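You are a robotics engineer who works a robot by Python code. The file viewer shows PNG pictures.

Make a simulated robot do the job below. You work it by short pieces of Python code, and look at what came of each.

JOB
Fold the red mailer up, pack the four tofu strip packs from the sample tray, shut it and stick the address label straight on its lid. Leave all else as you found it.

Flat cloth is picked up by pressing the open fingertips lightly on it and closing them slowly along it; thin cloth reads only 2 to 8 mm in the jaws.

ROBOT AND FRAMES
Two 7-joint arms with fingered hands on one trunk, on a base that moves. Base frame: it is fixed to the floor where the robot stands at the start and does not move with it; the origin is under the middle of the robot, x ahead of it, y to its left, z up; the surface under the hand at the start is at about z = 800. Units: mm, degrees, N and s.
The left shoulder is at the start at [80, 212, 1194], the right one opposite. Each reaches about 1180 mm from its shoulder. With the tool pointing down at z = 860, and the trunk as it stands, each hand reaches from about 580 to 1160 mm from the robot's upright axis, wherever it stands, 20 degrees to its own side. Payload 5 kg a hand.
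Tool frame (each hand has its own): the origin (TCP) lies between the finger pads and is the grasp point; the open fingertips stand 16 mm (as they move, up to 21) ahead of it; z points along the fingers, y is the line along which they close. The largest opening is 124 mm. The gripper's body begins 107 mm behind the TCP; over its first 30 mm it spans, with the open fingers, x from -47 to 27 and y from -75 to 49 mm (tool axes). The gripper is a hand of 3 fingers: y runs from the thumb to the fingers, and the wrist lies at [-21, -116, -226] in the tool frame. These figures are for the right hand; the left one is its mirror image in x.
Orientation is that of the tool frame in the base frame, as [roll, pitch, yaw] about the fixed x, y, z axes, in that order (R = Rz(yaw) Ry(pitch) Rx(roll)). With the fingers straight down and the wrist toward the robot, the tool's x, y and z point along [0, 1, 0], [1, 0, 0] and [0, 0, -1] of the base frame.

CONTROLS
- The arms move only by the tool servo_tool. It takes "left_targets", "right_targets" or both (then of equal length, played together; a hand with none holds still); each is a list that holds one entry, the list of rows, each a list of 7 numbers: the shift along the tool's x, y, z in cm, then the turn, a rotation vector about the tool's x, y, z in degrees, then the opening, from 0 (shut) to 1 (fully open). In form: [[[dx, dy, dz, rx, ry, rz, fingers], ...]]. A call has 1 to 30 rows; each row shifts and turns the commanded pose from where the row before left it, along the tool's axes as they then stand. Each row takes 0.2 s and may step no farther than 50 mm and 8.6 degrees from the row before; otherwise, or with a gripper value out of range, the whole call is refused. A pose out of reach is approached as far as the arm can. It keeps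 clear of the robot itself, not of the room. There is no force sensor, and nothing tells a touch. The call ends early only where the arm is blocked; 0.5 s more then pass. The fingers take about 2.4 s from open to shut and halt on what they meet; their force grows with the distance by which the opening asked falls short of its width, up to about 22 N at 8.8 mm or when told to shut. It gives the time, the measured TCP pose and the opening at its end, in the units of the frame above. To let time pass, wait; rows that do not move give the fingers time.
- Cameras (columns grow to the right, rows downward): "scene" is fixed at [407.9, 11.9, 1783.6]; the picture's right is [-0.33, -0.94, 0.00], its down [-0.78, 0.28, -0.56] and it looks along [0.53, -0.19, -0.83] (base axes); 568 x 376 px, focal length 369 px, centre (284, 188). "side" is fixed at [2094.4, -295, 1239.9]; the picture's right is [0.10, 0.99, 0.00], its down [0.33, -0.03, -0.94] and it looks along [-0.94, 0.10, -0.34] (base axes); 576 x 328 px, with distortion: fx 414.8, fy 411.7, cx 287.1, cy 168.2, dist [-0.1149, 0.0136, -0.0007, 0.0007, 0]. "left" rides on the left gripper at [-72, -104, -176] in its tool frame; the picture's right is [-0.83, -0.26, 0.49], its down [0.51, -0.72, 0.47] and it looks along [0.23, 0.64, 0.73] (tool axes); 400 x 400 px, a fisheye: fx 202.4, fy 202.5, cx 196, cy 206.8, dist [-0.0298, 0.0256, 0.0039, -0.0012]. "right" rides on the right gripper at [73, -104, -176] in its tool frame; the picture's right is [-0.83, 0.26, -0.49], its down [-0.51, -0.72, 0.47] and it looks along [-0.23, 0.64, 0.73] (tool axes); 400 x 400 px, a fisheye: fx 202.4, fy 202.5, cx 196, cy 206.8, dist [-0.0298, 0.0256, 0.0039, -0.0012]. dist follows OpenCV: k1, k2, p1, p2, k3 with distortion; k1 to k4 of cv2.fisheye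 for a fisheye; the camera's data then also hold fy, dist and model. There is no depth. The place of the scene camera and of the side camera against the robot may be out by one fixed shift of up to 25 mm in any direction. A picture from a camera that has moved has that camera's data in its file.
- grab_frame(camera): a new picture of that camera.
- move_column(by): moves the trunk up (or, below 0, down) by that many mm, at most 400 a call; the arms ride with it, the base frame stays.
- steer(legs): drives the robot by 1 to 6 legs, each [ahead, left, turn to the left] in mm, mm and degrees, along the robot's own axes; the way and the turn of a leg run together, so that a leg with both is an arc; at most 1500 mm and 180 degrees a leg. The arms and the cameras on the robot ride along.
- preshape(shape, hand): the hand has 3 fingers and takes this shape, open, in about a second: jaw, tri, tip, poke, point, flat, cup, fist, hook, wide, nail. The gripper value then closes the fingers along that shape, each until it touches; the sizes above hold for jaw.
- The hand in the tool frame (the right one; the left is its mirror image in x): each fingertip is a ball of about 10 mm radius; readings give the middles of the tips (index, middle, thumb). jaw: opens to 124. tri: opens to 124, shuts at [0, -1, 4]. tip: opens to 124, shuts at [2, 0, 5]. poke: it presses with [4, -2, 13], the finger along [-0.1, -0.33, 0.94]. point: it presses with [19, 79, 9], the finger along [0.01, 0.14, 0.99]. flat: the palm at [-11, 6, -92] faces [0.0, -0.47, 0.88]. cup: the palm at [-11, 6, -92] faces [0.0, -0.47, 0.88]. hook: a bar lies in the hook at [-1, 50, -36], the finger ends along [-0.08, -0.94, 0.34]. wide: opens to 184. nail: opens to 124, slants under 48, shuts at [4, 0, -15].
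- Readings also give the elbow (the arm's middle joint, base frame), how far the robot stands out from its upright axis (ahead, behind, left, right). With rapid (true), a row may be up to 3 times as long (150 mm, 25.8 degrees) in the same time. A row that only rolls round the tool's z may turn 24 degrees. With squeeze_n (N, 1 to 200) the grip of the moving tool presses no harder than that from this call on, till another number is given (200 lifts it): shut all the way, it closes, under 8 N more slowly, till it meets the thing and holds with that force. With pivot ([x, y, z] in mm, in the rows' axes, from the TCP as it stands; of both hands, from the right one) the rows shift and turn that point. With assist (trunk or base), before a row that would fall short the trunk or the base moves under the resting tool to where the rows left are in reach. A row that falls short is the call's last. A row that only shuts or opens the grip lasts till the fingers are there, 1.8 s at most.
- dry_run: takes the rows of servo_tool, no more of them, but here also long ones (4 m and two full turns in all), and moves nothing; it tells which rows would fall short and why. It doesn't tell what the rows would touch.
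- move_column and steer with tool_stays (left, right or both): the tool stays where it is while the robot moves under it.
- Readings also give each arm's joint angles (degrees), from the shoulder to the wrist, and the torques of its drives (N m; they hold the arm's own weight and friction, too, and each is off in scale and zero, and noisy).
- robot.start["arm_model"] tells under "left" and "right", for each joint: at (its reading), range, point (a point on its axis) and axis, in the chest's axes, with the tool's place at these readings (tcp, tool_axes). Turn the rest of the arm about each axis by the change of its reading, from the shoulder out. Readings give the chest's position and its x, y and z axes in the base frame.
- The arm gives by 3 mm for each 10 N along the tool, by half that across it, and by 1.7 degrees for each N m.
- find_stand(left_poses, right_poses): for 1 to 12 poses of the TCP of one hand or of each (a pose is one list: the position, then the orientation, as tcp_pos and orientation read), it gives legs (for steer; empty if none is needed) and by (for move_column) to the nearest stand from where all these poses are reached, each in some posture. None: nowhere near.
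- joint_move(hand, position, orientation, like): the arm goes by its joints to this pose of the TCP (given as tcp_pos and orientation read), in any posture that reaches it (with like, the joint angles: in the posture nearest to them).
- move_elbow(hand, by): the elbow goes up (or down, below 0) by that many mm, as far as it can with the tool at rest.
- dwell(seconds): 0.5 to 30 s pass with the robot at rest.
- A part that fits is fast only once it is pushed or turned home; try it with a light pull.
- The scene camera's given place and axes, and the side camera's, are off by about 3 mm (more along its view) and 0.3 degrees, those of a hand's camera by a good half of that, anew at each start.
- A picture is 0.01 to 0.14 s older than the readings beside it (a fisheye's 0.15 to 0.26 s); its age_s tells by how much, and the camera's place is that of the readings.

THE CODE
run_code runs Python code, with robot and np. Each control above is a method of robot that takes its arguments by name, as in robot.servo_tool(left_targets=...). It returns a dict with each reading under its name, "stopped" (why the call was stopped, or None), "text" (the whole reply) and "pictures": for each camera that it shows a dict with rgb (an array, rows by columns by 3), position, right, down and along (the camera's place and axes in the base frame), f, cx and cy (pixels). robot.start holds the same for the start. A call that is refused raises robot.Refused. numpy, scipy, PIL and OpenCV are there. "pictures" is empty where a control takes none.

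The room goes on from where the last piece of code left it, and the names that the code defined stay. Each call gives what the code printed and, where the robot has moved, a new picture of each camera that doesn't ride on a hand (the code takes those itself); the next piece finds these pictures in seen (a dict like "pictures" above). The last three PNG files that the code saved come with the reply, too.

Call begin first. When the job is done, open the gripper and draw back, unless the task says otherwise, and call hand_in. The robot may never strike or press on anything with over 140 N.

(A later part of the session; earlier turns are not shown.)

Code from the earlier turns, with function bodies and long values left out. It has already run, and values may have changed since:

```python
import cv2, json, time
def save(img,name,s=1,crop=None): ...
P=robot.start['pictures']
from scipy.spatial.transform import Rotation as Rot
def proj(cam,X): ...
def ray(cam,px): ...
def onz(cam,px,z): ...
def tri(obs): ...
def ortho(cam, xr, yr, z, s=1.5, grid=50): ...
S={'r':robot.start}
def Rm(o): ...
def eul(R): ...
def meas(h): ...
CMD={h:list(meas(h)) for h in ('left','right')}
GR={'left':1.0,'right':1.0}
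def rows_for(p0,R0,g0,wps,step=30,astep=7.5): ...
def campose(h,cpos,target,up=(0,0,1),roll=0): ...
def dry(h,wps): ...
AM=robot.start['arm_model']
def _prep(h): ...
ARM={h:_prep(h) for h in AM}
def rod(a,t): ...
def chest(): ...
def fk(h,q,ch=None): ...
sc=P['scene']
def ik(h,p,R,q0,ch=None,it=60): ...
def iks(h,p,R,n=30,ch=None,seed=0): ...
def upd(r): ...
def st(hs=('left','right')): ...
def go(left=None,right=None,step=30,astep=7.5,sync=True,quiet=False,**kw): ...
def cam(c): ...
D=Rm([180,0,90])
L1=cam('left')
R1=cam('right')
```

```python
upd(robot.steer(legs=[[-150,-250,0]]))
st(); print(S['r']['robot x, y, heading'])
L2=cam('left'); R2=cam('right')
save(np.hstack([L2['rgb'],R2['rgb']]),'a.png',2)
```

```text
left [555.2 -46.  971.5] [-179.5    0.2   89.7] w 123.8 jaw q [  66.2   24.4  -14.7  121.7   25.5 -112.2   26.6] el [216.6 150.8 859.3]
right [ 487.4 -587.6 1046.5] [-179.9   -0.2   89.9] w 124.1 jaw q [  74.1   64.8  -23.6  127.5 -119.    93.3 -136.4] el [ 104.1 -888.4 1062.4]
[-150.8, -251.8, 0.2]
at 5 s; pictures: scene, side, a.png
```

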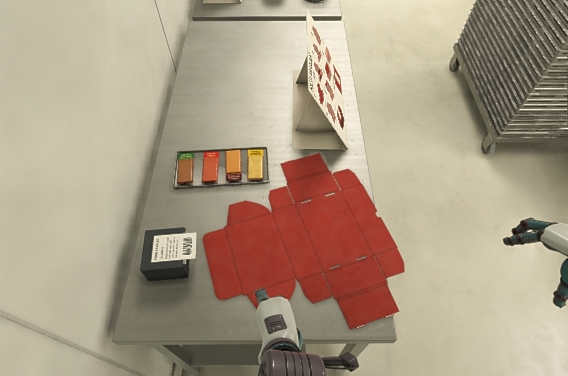

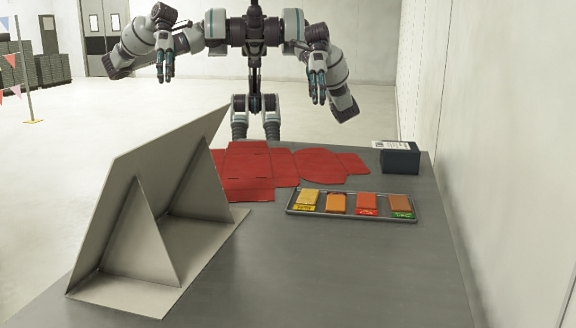

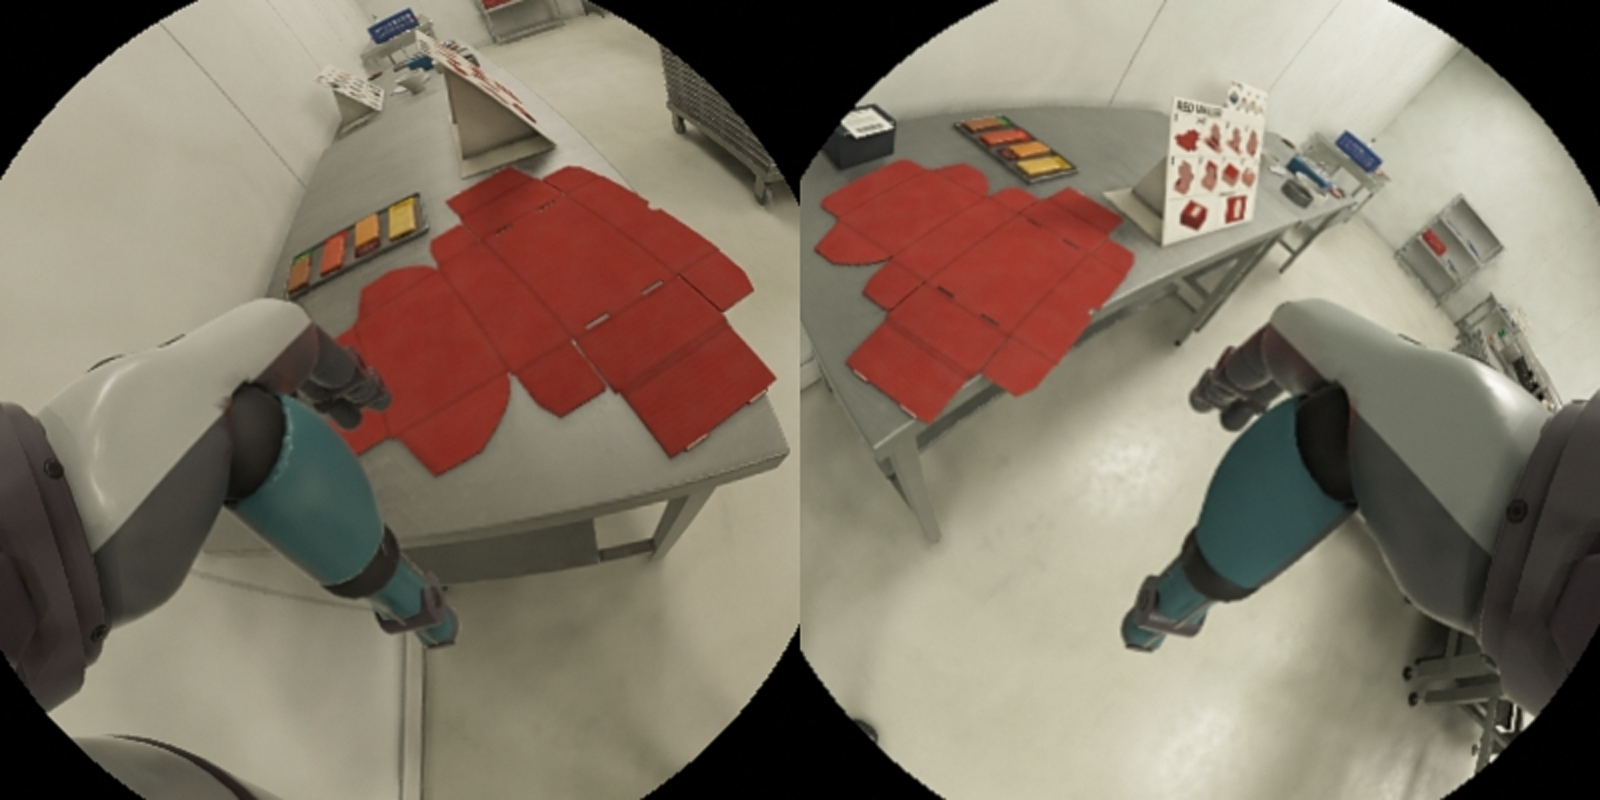

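```python
p,R=meas('right')
r=upd(robot.joint_move(hand='right',position=[500,-560,1060],orientation=[180,0,90],like=[74,60,-24,128,58,-95,44]))
st(['right'])
go(left=([530,-20,1060],D))
upd(robot.move_elbow(hand='left',by=120)); st()
# card corners
print(tri([(P['scene'],(308,90)),(R2,(186.5,48)),(P['side'],(114,157))]))
print(tri([(P['scene'],(306.5,7.5)),(P['side'],(231,102))]))
print(tri([(P['scene'],(308,90)),(R2,(186.5,48)),(P['side'],(231,102))]))
print(tri([(P['scene'],(306.5,7.5)),(P['side'],(114,157))]))
print(onz(P['scene'],(348,149),800))
```

```text
right [ 500.2 -561.1 1060.5] [179.8   0.1  90. ] w 124.1 jaw q [ 77.9  58.7 -24.6 126.7  58.2 -98.9  43.7] el [ 142.2 -862.  1042.7]
left at [ 530.8  -21.5 1058.2] err [ 0.8 -1.5 -1.8] ang 0.5 w 123.8 q [  77.   36.  -19.  124.   42. -116.   38.]
left [ 530.8  -21.8 1058.6] [-180.    -0.1   89.9] w 123.8 jaw q [ 91.4  53.  -41.7 124.4  55.7 -99.3  52.2] el [ 210.1  328.6 1070.1]
right [ 500.2 -561.  1060.5] [179.8   0.2  90.1] w 124.1 jaw q [ 77.9  58.7 -24.6 126.7  58.1 -98.9  43.7] el [ 146.  -865.1 1045.7]
(array([1302. , -406.1, 1001.6]), [16.529106281807767, 25.738609096432942, 75.60563473697951])
(array([1407.1, -364.9, 1142.6]), [19.059116649740382, 34.39716089512438])
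(array([1163.1, -326.7, 1067. ]), [1.6331629064717887, 1.584410268278011, 1.5250113252700708])
(array([1555.8, -475.1, 1073.9]), [1.2278700029921439, 3.0788394737165174])
[1122.7 -477.5  800. ]
at 15 s; pictures: scene, side
```

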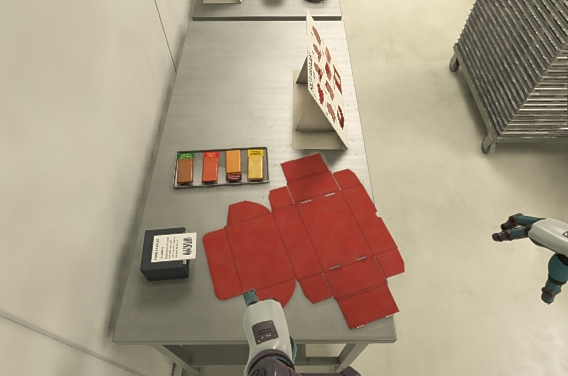

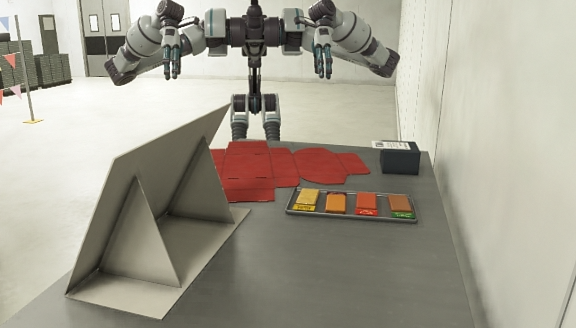

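```python
def base(): return np.array(S['r']['robot x, y, heading'],float)
def drive(x,y,hd,turn_first=False,**kw):
    b=base(); d=np.array([x,y])-b[:2]; legs=[]
    a=np.radians(hd if turn_first else b[2]); t=[float(d[0]*np.cos(a)+d[1]*np.sin(a)),float(-d[0]*np.sin(a)+d[1]*np.cos(a)),0]
    tn=[0,0,float((hd-b[2]+180)%360-180)]
    legs=[tn,t] if turn_first else [t,tn]
    legs=[l for l in legs if np.hypot(l[0],l[1])>2 or abs(l[2])>0.3]
    upd(robot.steer(legs=legs,**kw)); print('base',base())
drive(-100,-950,20)
L2=cam('left'); R2=cam('right')
save(np.hstack([L2['rgb'],R2['rgb']]),'a.png',2)
```

```text
base [-103.  -941.8   19.4]
at 23 s; pictures: scene, side, a.png
```

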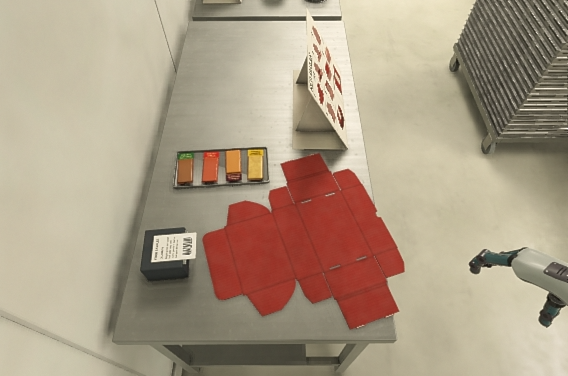

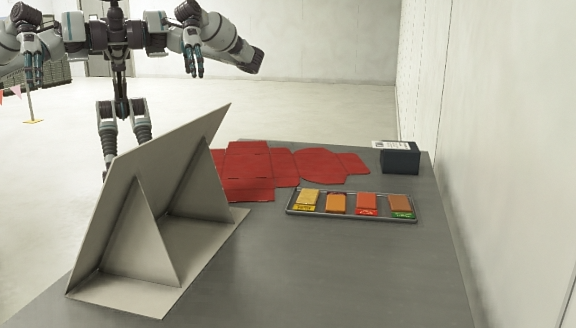

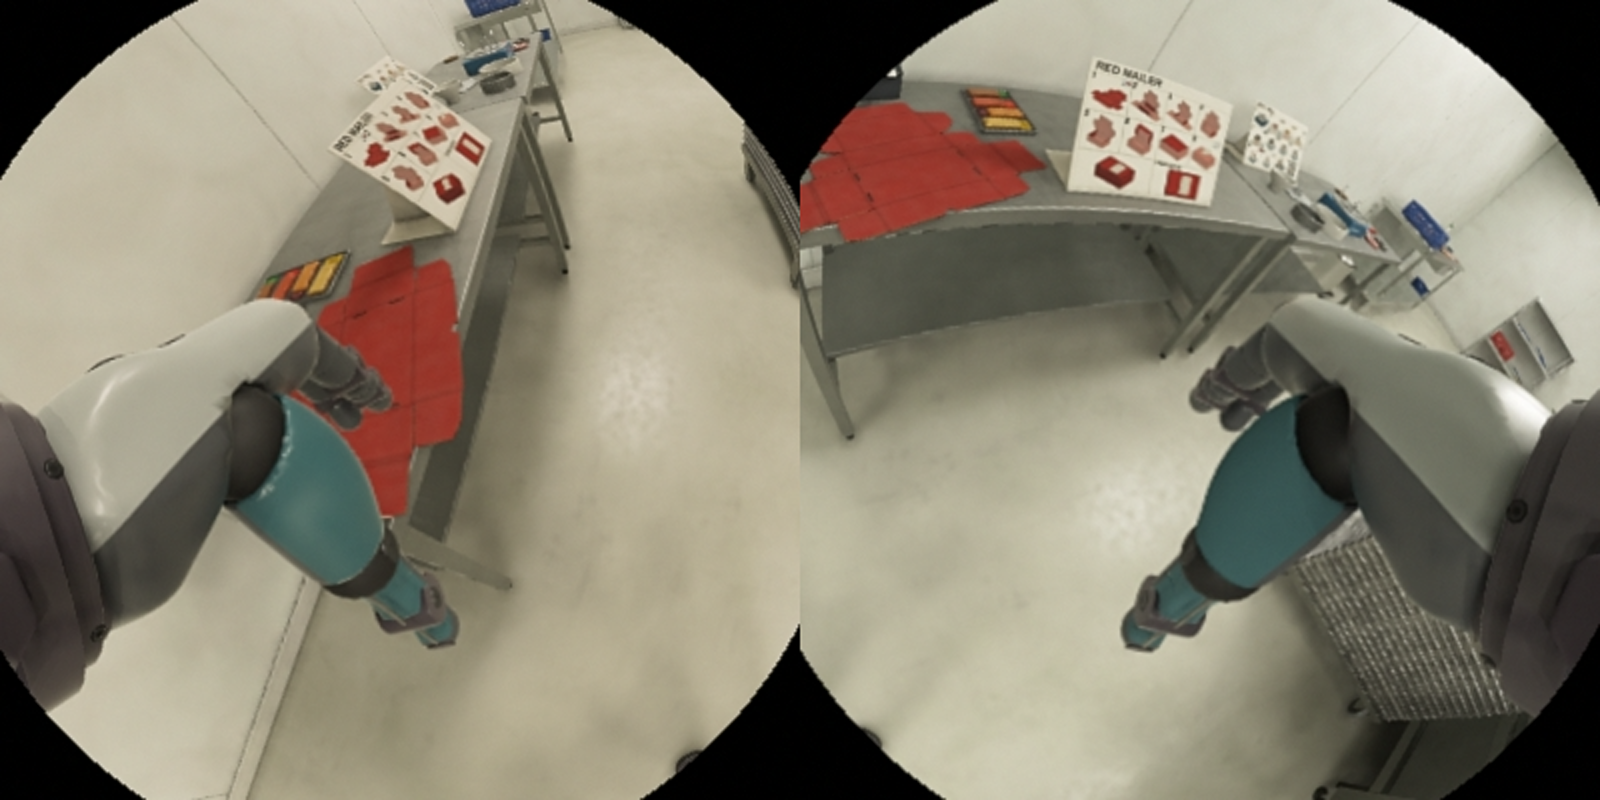

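```python
for px in [(278,356),(262,399),(35,370)]: print(px,onz(R2,px,0))
print(onz(L2,(345,380),0))
p,R=meas('right')
go(right=(p,Rot.from_euler('z',-50,degrees=True).as_matrix()@R))
R3=cam('right'); save(R3['rgb'],'a.png',2)
save(ortho(R3,(-600,2000),(-3000,-400),0,0.35,200),'b.png')
```

```text
(278, 356) [ 1103.4 -2442.8     0. ]
(262, 399) [  688.3 -2482.5     0. ]
(35, 370) [    5.8 -1015.      0. ]
[ -57.1 -815.7    0. ]
right at [  612.8 -1018.7  1060.1] err [-0.8  1.8  0.6] ang 0.2 w 124.1 q [ 116.   60.  -72.  125.   59. -115.  103.]
at 25 s; pictures: scene, side, a.png, b.png
```

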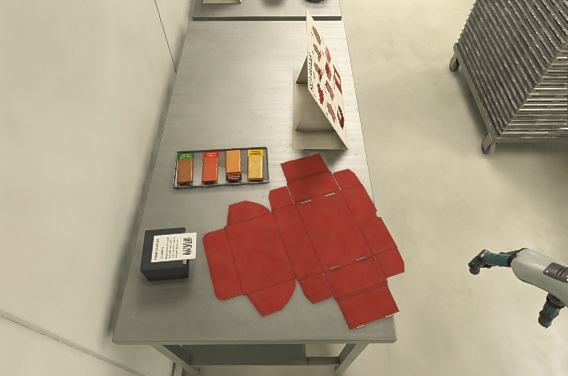

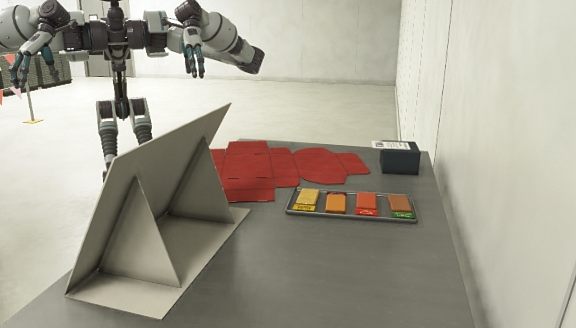

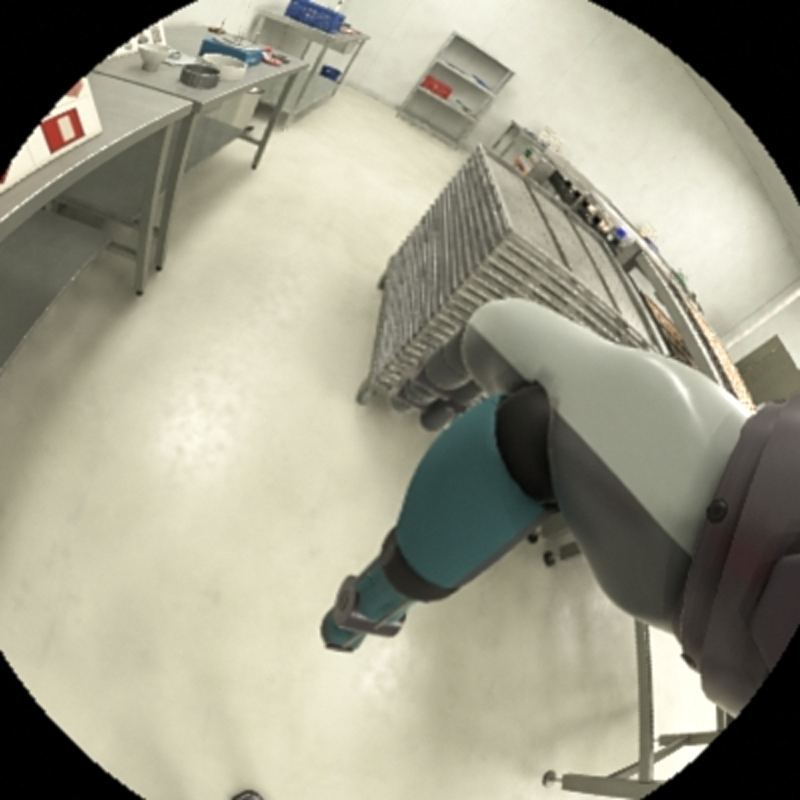

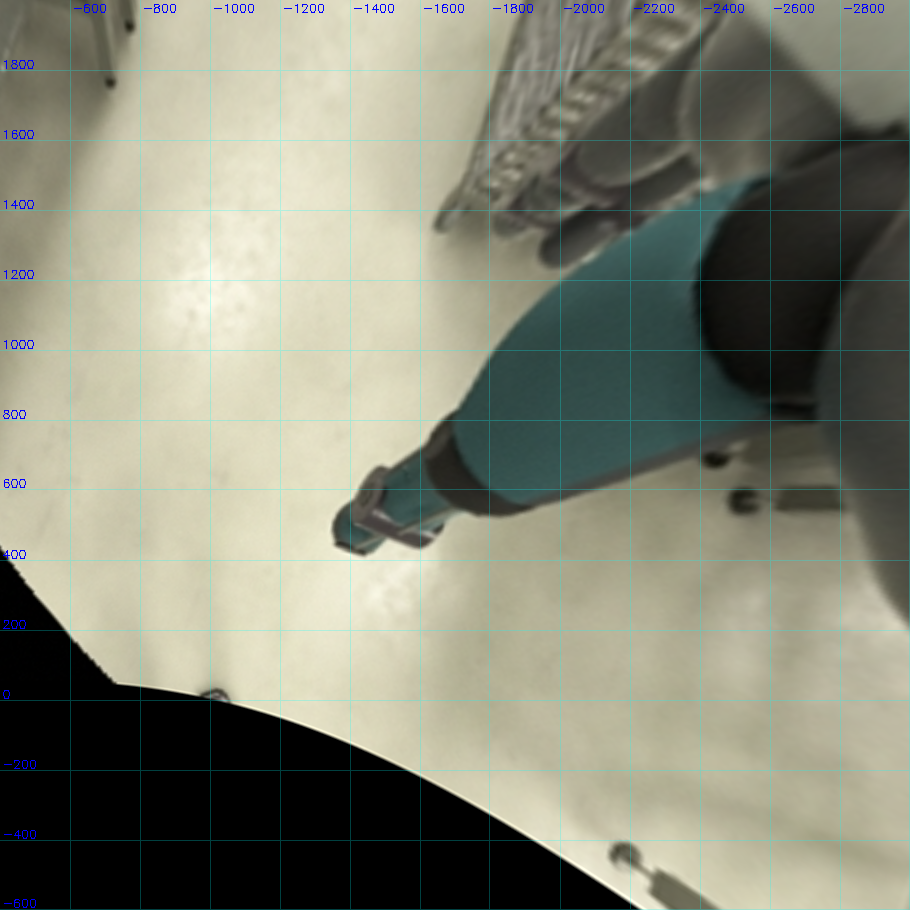

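```python
go(right=(p,R))
drive(-103,-1100,60)
drive(620,-1200,60)
st()
R3=cam('right'); save(R3['rgb'],'a.png',2)
```

```text
right at [  612.8 -1019.6  1060.1] err [-0.8  0.9  0.6] ang 0.3 w 124.1 q [115.  73. -71. 127.  68. -79.  54.]
base [ -102.9 -1101.9    60. ]
base [  616.9 -1202.     60.1]
left [ 761.5 -499.4 1059.4] [-180.     0.1  150. ] w 123.8 jaw q [ 91.4  53.1 -41.7 124.4  55.7 -99.2  52.2] el [ 296.9 -598.5 1072.3]
right [1216.6 -792.7 1060.2] [179.7  -0.3 150. ] w 124.1 jaw q [115.2  73.3 -71.3 126.6  67.5 -79.1  53.6] el [ 1320.  -1314.6  1192.1]
at 37 s; pictures: scene, side, a.png
```

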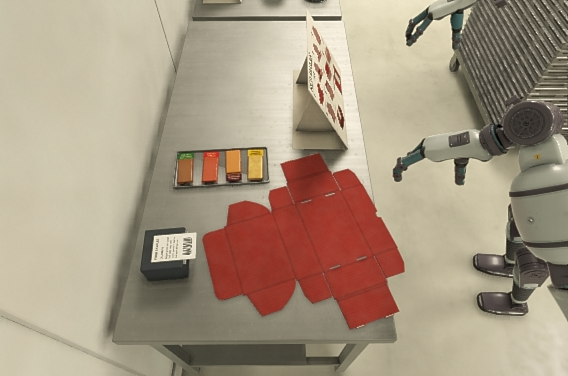

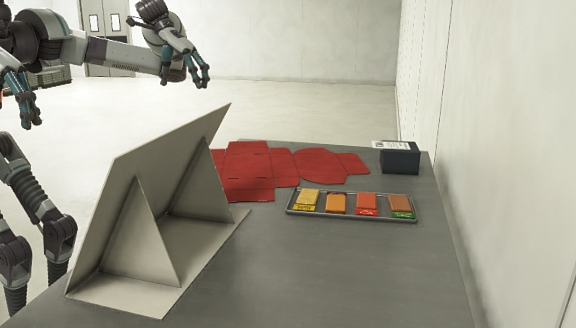

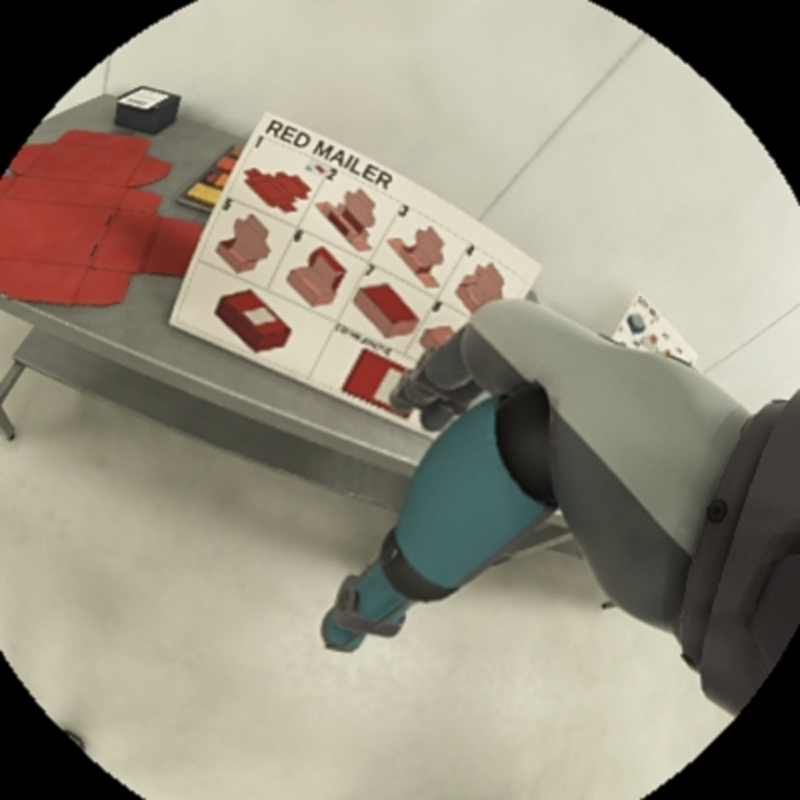

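```python
def Rz(a): return Rot.from_euler('z',a,degrees=True).as_matrix()
def Rx(a): return Rot.from_euler('x',a,degrees=True).as_matrix()
def Ry(a): return Rot.from_euler('y',a,degrees=True).as_matrix()
def rect(c,o,u,v,W,H,s):
    U,V=np.meshgrid(np.arange(0,W,1/s),np.arange(0,H,1/s)); X=o+U[...,None]*u+V[...,None]*v
    uv=proj(c,X).astype(np.float32); return cv2.remap(c['rgb'],uv[...,0],uv[...,1],cv2.INTER_CUBIC)
co=np.array([1163,-327,1067.]); cu=np.array([393,-148,0.]); cu/=np.linalg.norm(cu); cv_=np.array([-48,-133,-267.]); cv_/=np.linalg.norm(cv_)
ims=[]
for t in ([1320,-680,940],[1460,-730,940]):
    go(right=(t,Rz(55)@D)); c=cam('right'); ims.append(c)
save(rect(ims[0],co-10*cu-10*cv_,cu,cv_,440,340,3),'a.png')
save(rect(ims[1],co-10*cu-10*cv_,cu,cv_,440,340,3),'b.png')
```

```text
right at [1318.7 -680.2  940.7] err [-1.3 -0.2  0.7] ang 0.4 w 124.1 q [107.  62. -76. 104.  57. -68.  51.]
right at [1460.2 -731.8  937.8] err [ 0.2 -1.8 -2.2] ang 0.2 w 124.1 q [108.  68. -76.  92.  66. -60.  33.]
at 40 s; pictures: scene, side, a.png, b.png
```

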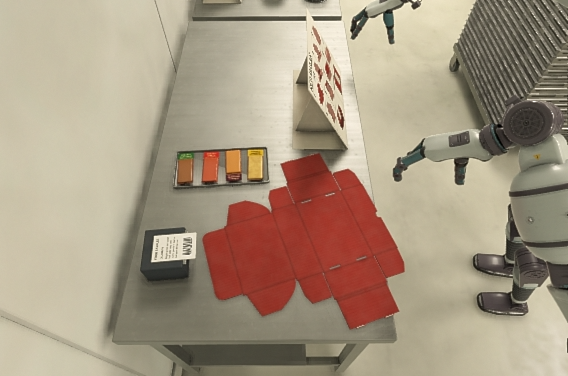

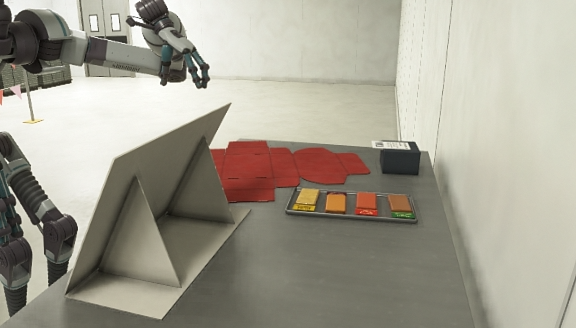

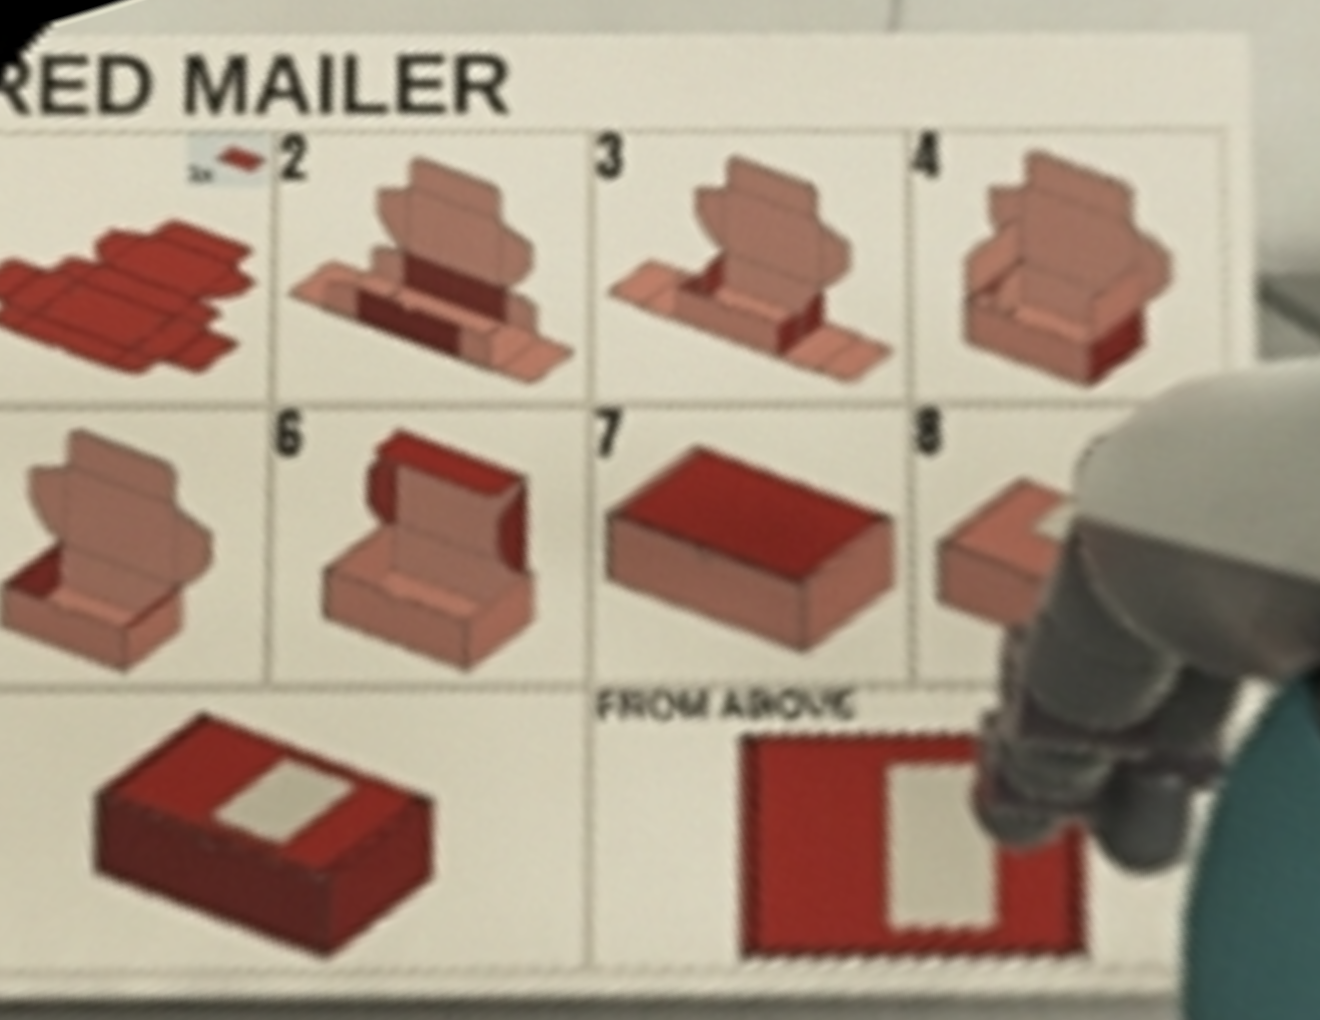

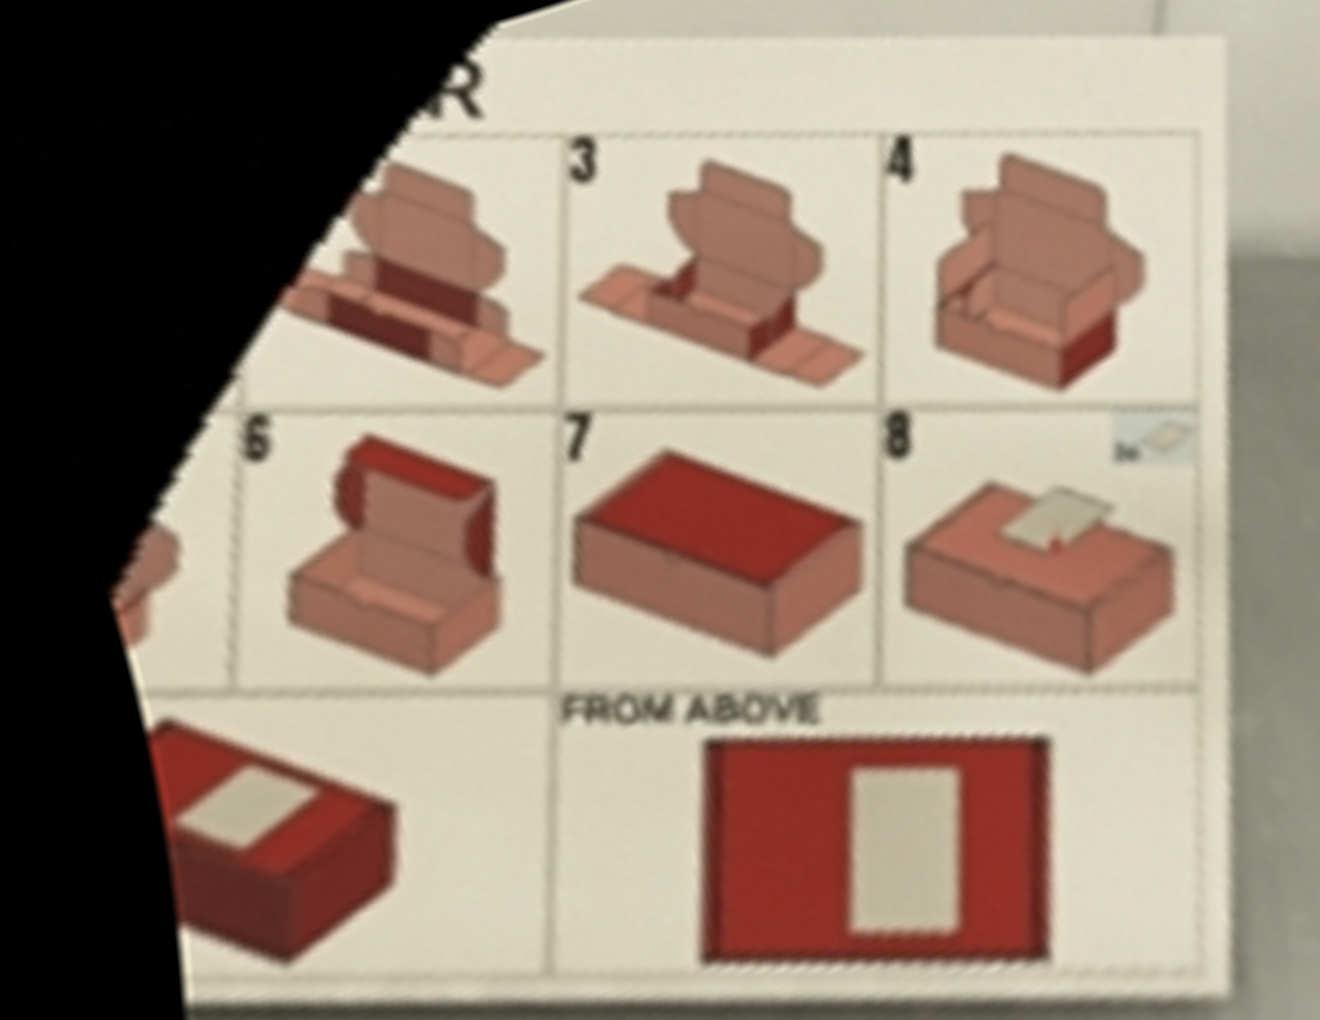

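```python
go(right=([1150,-760,1060],Rz(60)@D))
drive(560,-1050,70.5)
st()
L4=cam('left'); R4=cam('right')
save(np.hstack([L4['rgb'],R4['rgb']]),'a.png',2)
```

```text
right at [1149.1 -756.5 1059.5] err [-0.9  3.5 -0.5] ang 1.0 w 124.1 q [115.  64. -71. 129.  64. -86.  62.]
base [  566.3 -1048.9    70.5]
left [ 577.2 -333.6 1059.8] [-180.     0.1  160.4] w 123.8 jaw q [ 91.2  53.1 -41.7 124.4  55.7 -99.   52.3] el [ 139.9 -518.  1071.2]
right [1005.8 -519.3 1059.4] [179.8   0.6 160.4] w 124.1 jaw q [115.2  64.6 -71.2 129.   63.8 -85.9  62.2] el [1265.2 -961.5 1183.6]
at 46 s; pictures: scene, side, a.png
```

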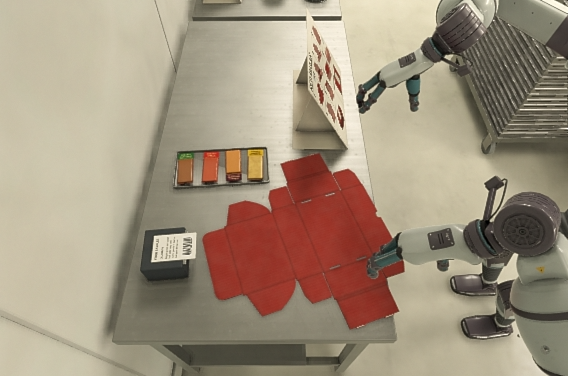

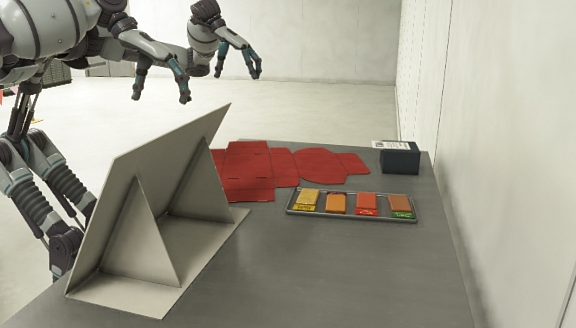

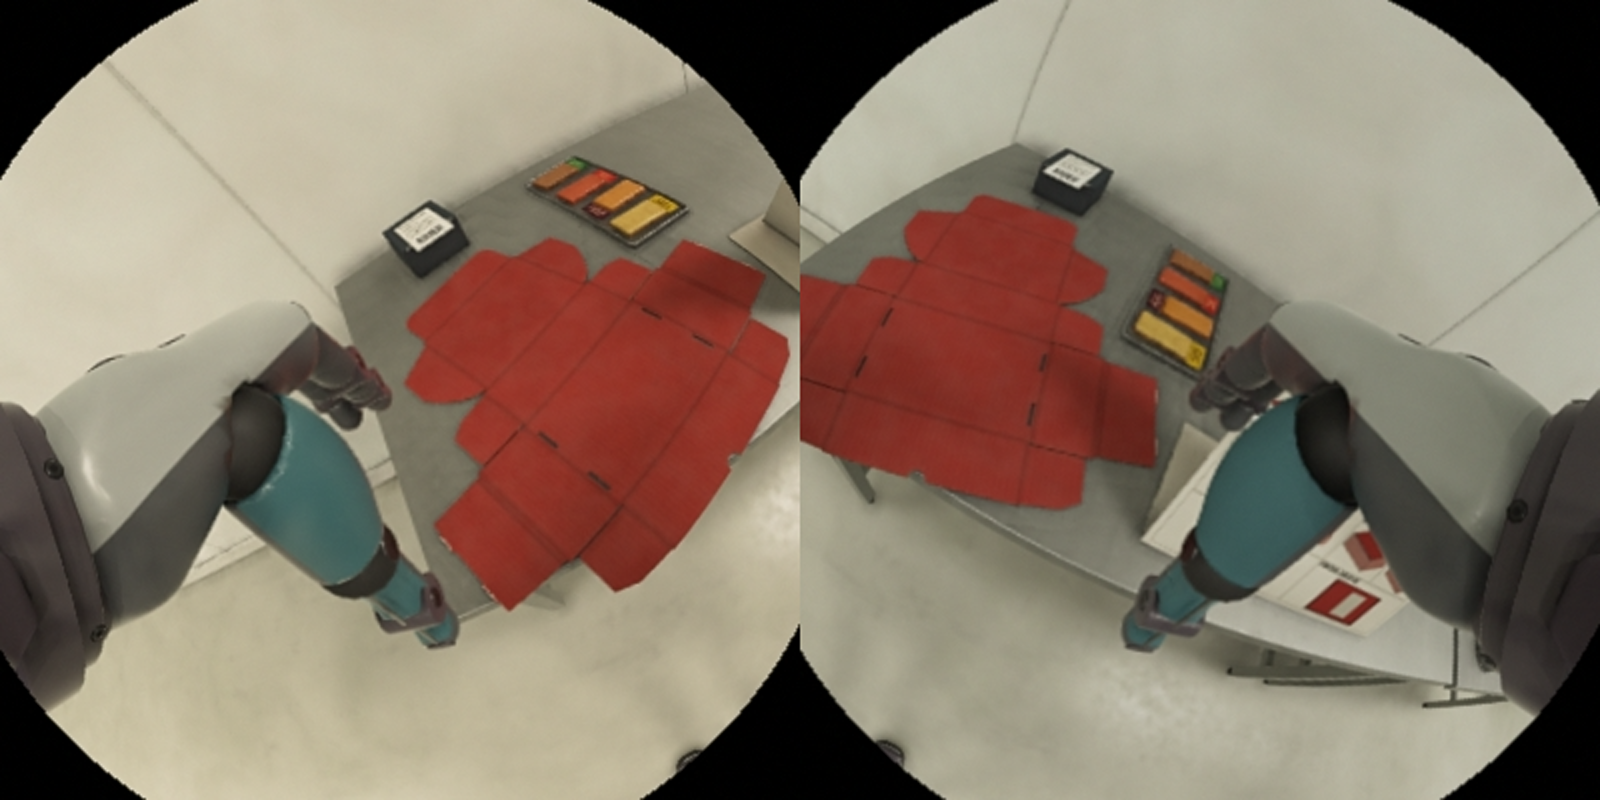

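```python
T0=Rz(70.5)@D
views=[('left',L4),('right',R4)]
go(left=([660,-280,930],T0),right=([1000,-380,930],T0))
views+=[('left',cam('left')),('right',cam('right'))]
go(left=([680,-100,930],T0),right=([1030,-200,930],Rz(85)@D))
views+=[('left',cam('left')),('right',cam('right'))]
o=[ortho(v,(540,1180),(-480,110),803,0.9,0) for h,v in views]
save(np.vstack([np.hstack(o[0::2]),np.hstack(o[1::2])]),'a.png')
st()
```

```text
left at [ 659.6 -280.7  928.6] err [-0.4 -0.7 -1.4] ang 0.1 w 123.8 q [ 86.  44. -51. 114.  41. -89.  52.]
right at [ 999.  -380.8  930.5] err [-1.  -0.8  0.5] ang 0.4 w 124.1 q [107.  51. -78. 111.  51. -76.  61.]
left at [679.8 -98.7 932.1] err [-0.2  1.3  2.1] ang 0.3 w 123.9 q [ 94.  34. -51.  82.  43. -78.  35.]
right at [1029.4 -199.1  930.3] err [-0.6  0.9  0.3] ang 0.3 w 124.1 q [110.  35. -77.  76.  63. -61.  29.]
left [679.8 -98.7 932.1] [-179.7    0.1  160.5] w 123.9 jaw q [ 94.   34.1 -50.9  82.2  42.9 -78.2  34.9] el [ 289.4 -467.4 1032.5]
right [1029.4 -199.1  930.3] [179.8  -0.2 175. ] w 124.1 jaw q [109.7  34.7 -76.8  75.5  63.  -61.1  28.7] el [1160.2 -742.5 1125.3]
at 50 s; pictures: scene, side, a.png
```

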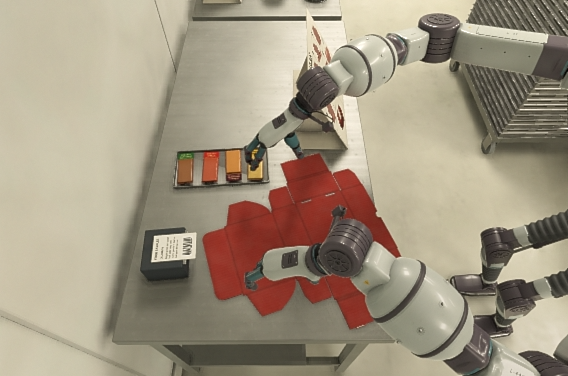

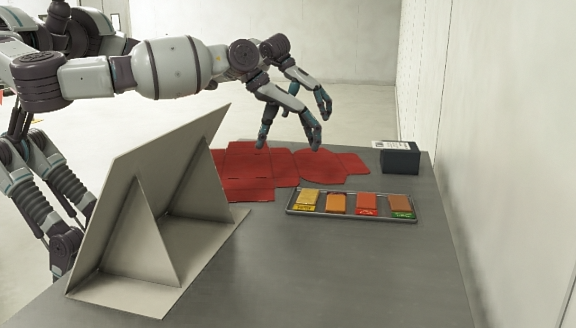

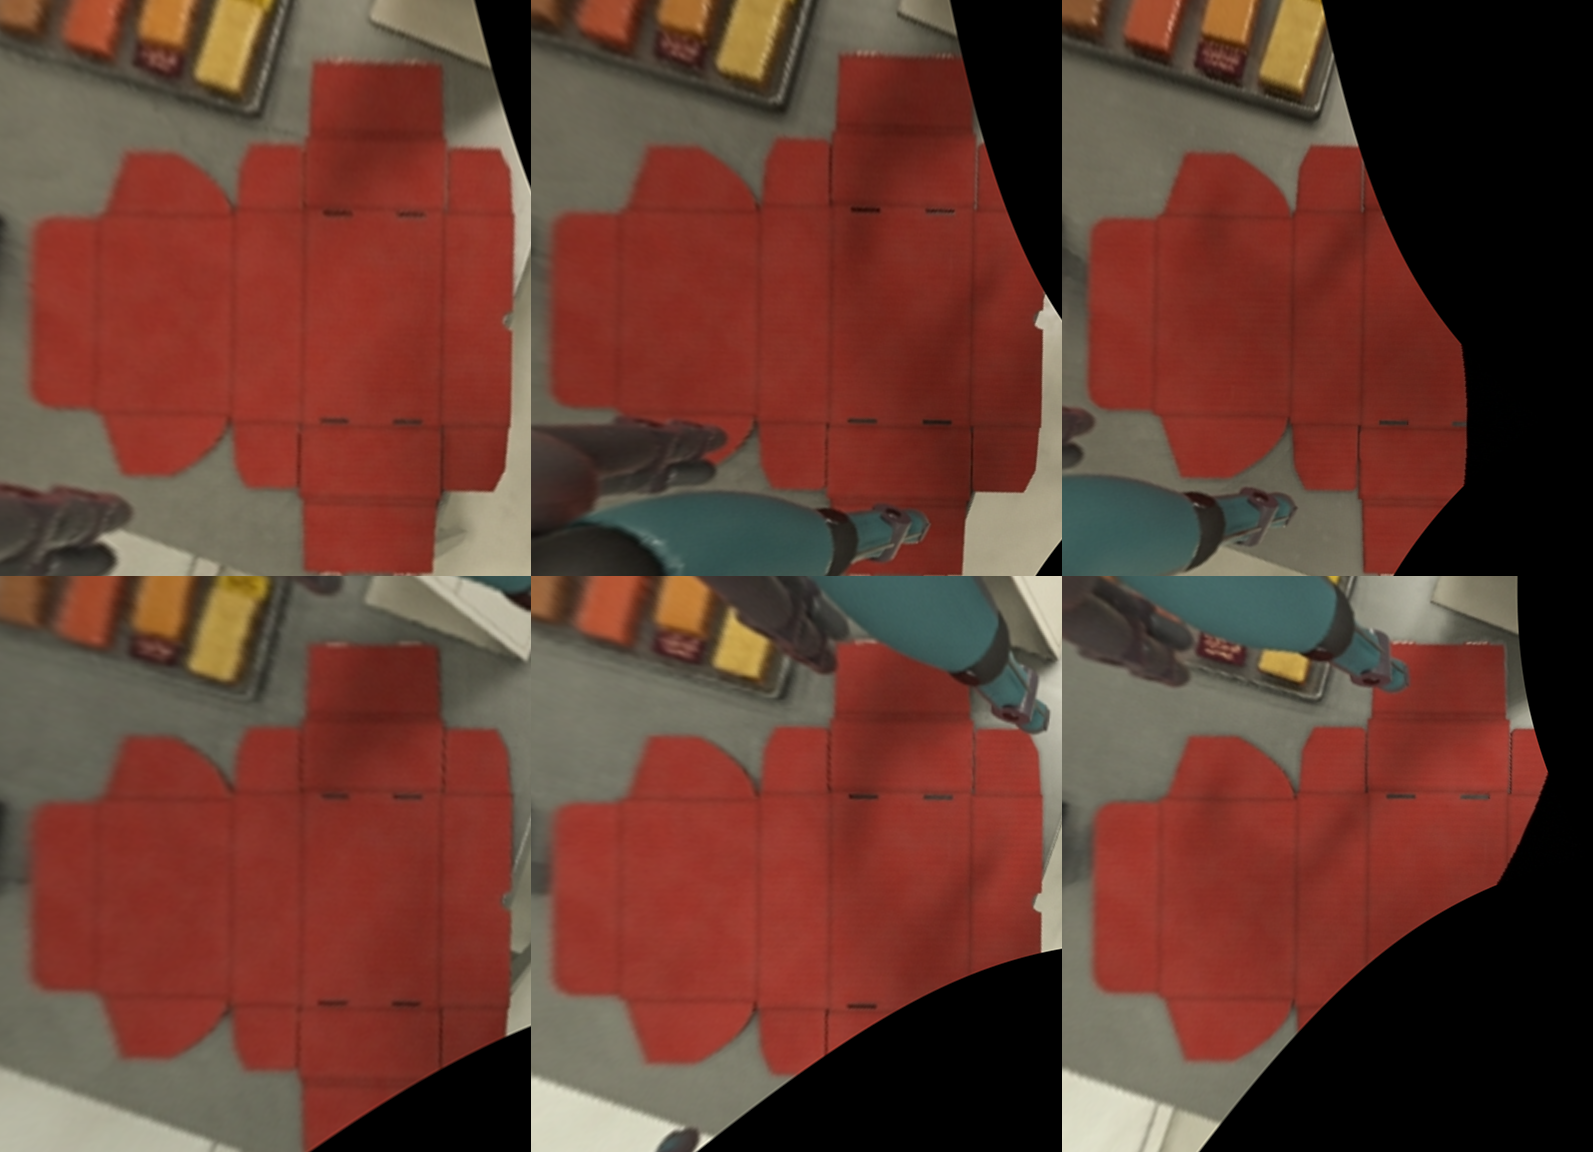

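```python
go(right=([930,-420,1000],T0))
views.append(('right',cam('right')))
views+= [('scene',P['scene']),('left',L1),('right',R1),('left',P['left']),('right',P['right'])]
XR=(540,1180); YR=(-480,110); SC=2.0
O=[ortho(v,XR,YR,803,SC,0) for h,v in views]
save(ortho(views[2][1],XR,YR,803,2,20),'a.png')
save(ortho(views[3][1],XR,YR,803,2,20),'b.png')
```

```text
right at [ 930.9 -419.8  998.7] err [ 0.9  0.2 -1.3] ang 0.6 w 124.1 q [112.  49. -77. 120.  54. -85.  69.]
at 52 s; pictures: scene, side, a.png, b.png
```

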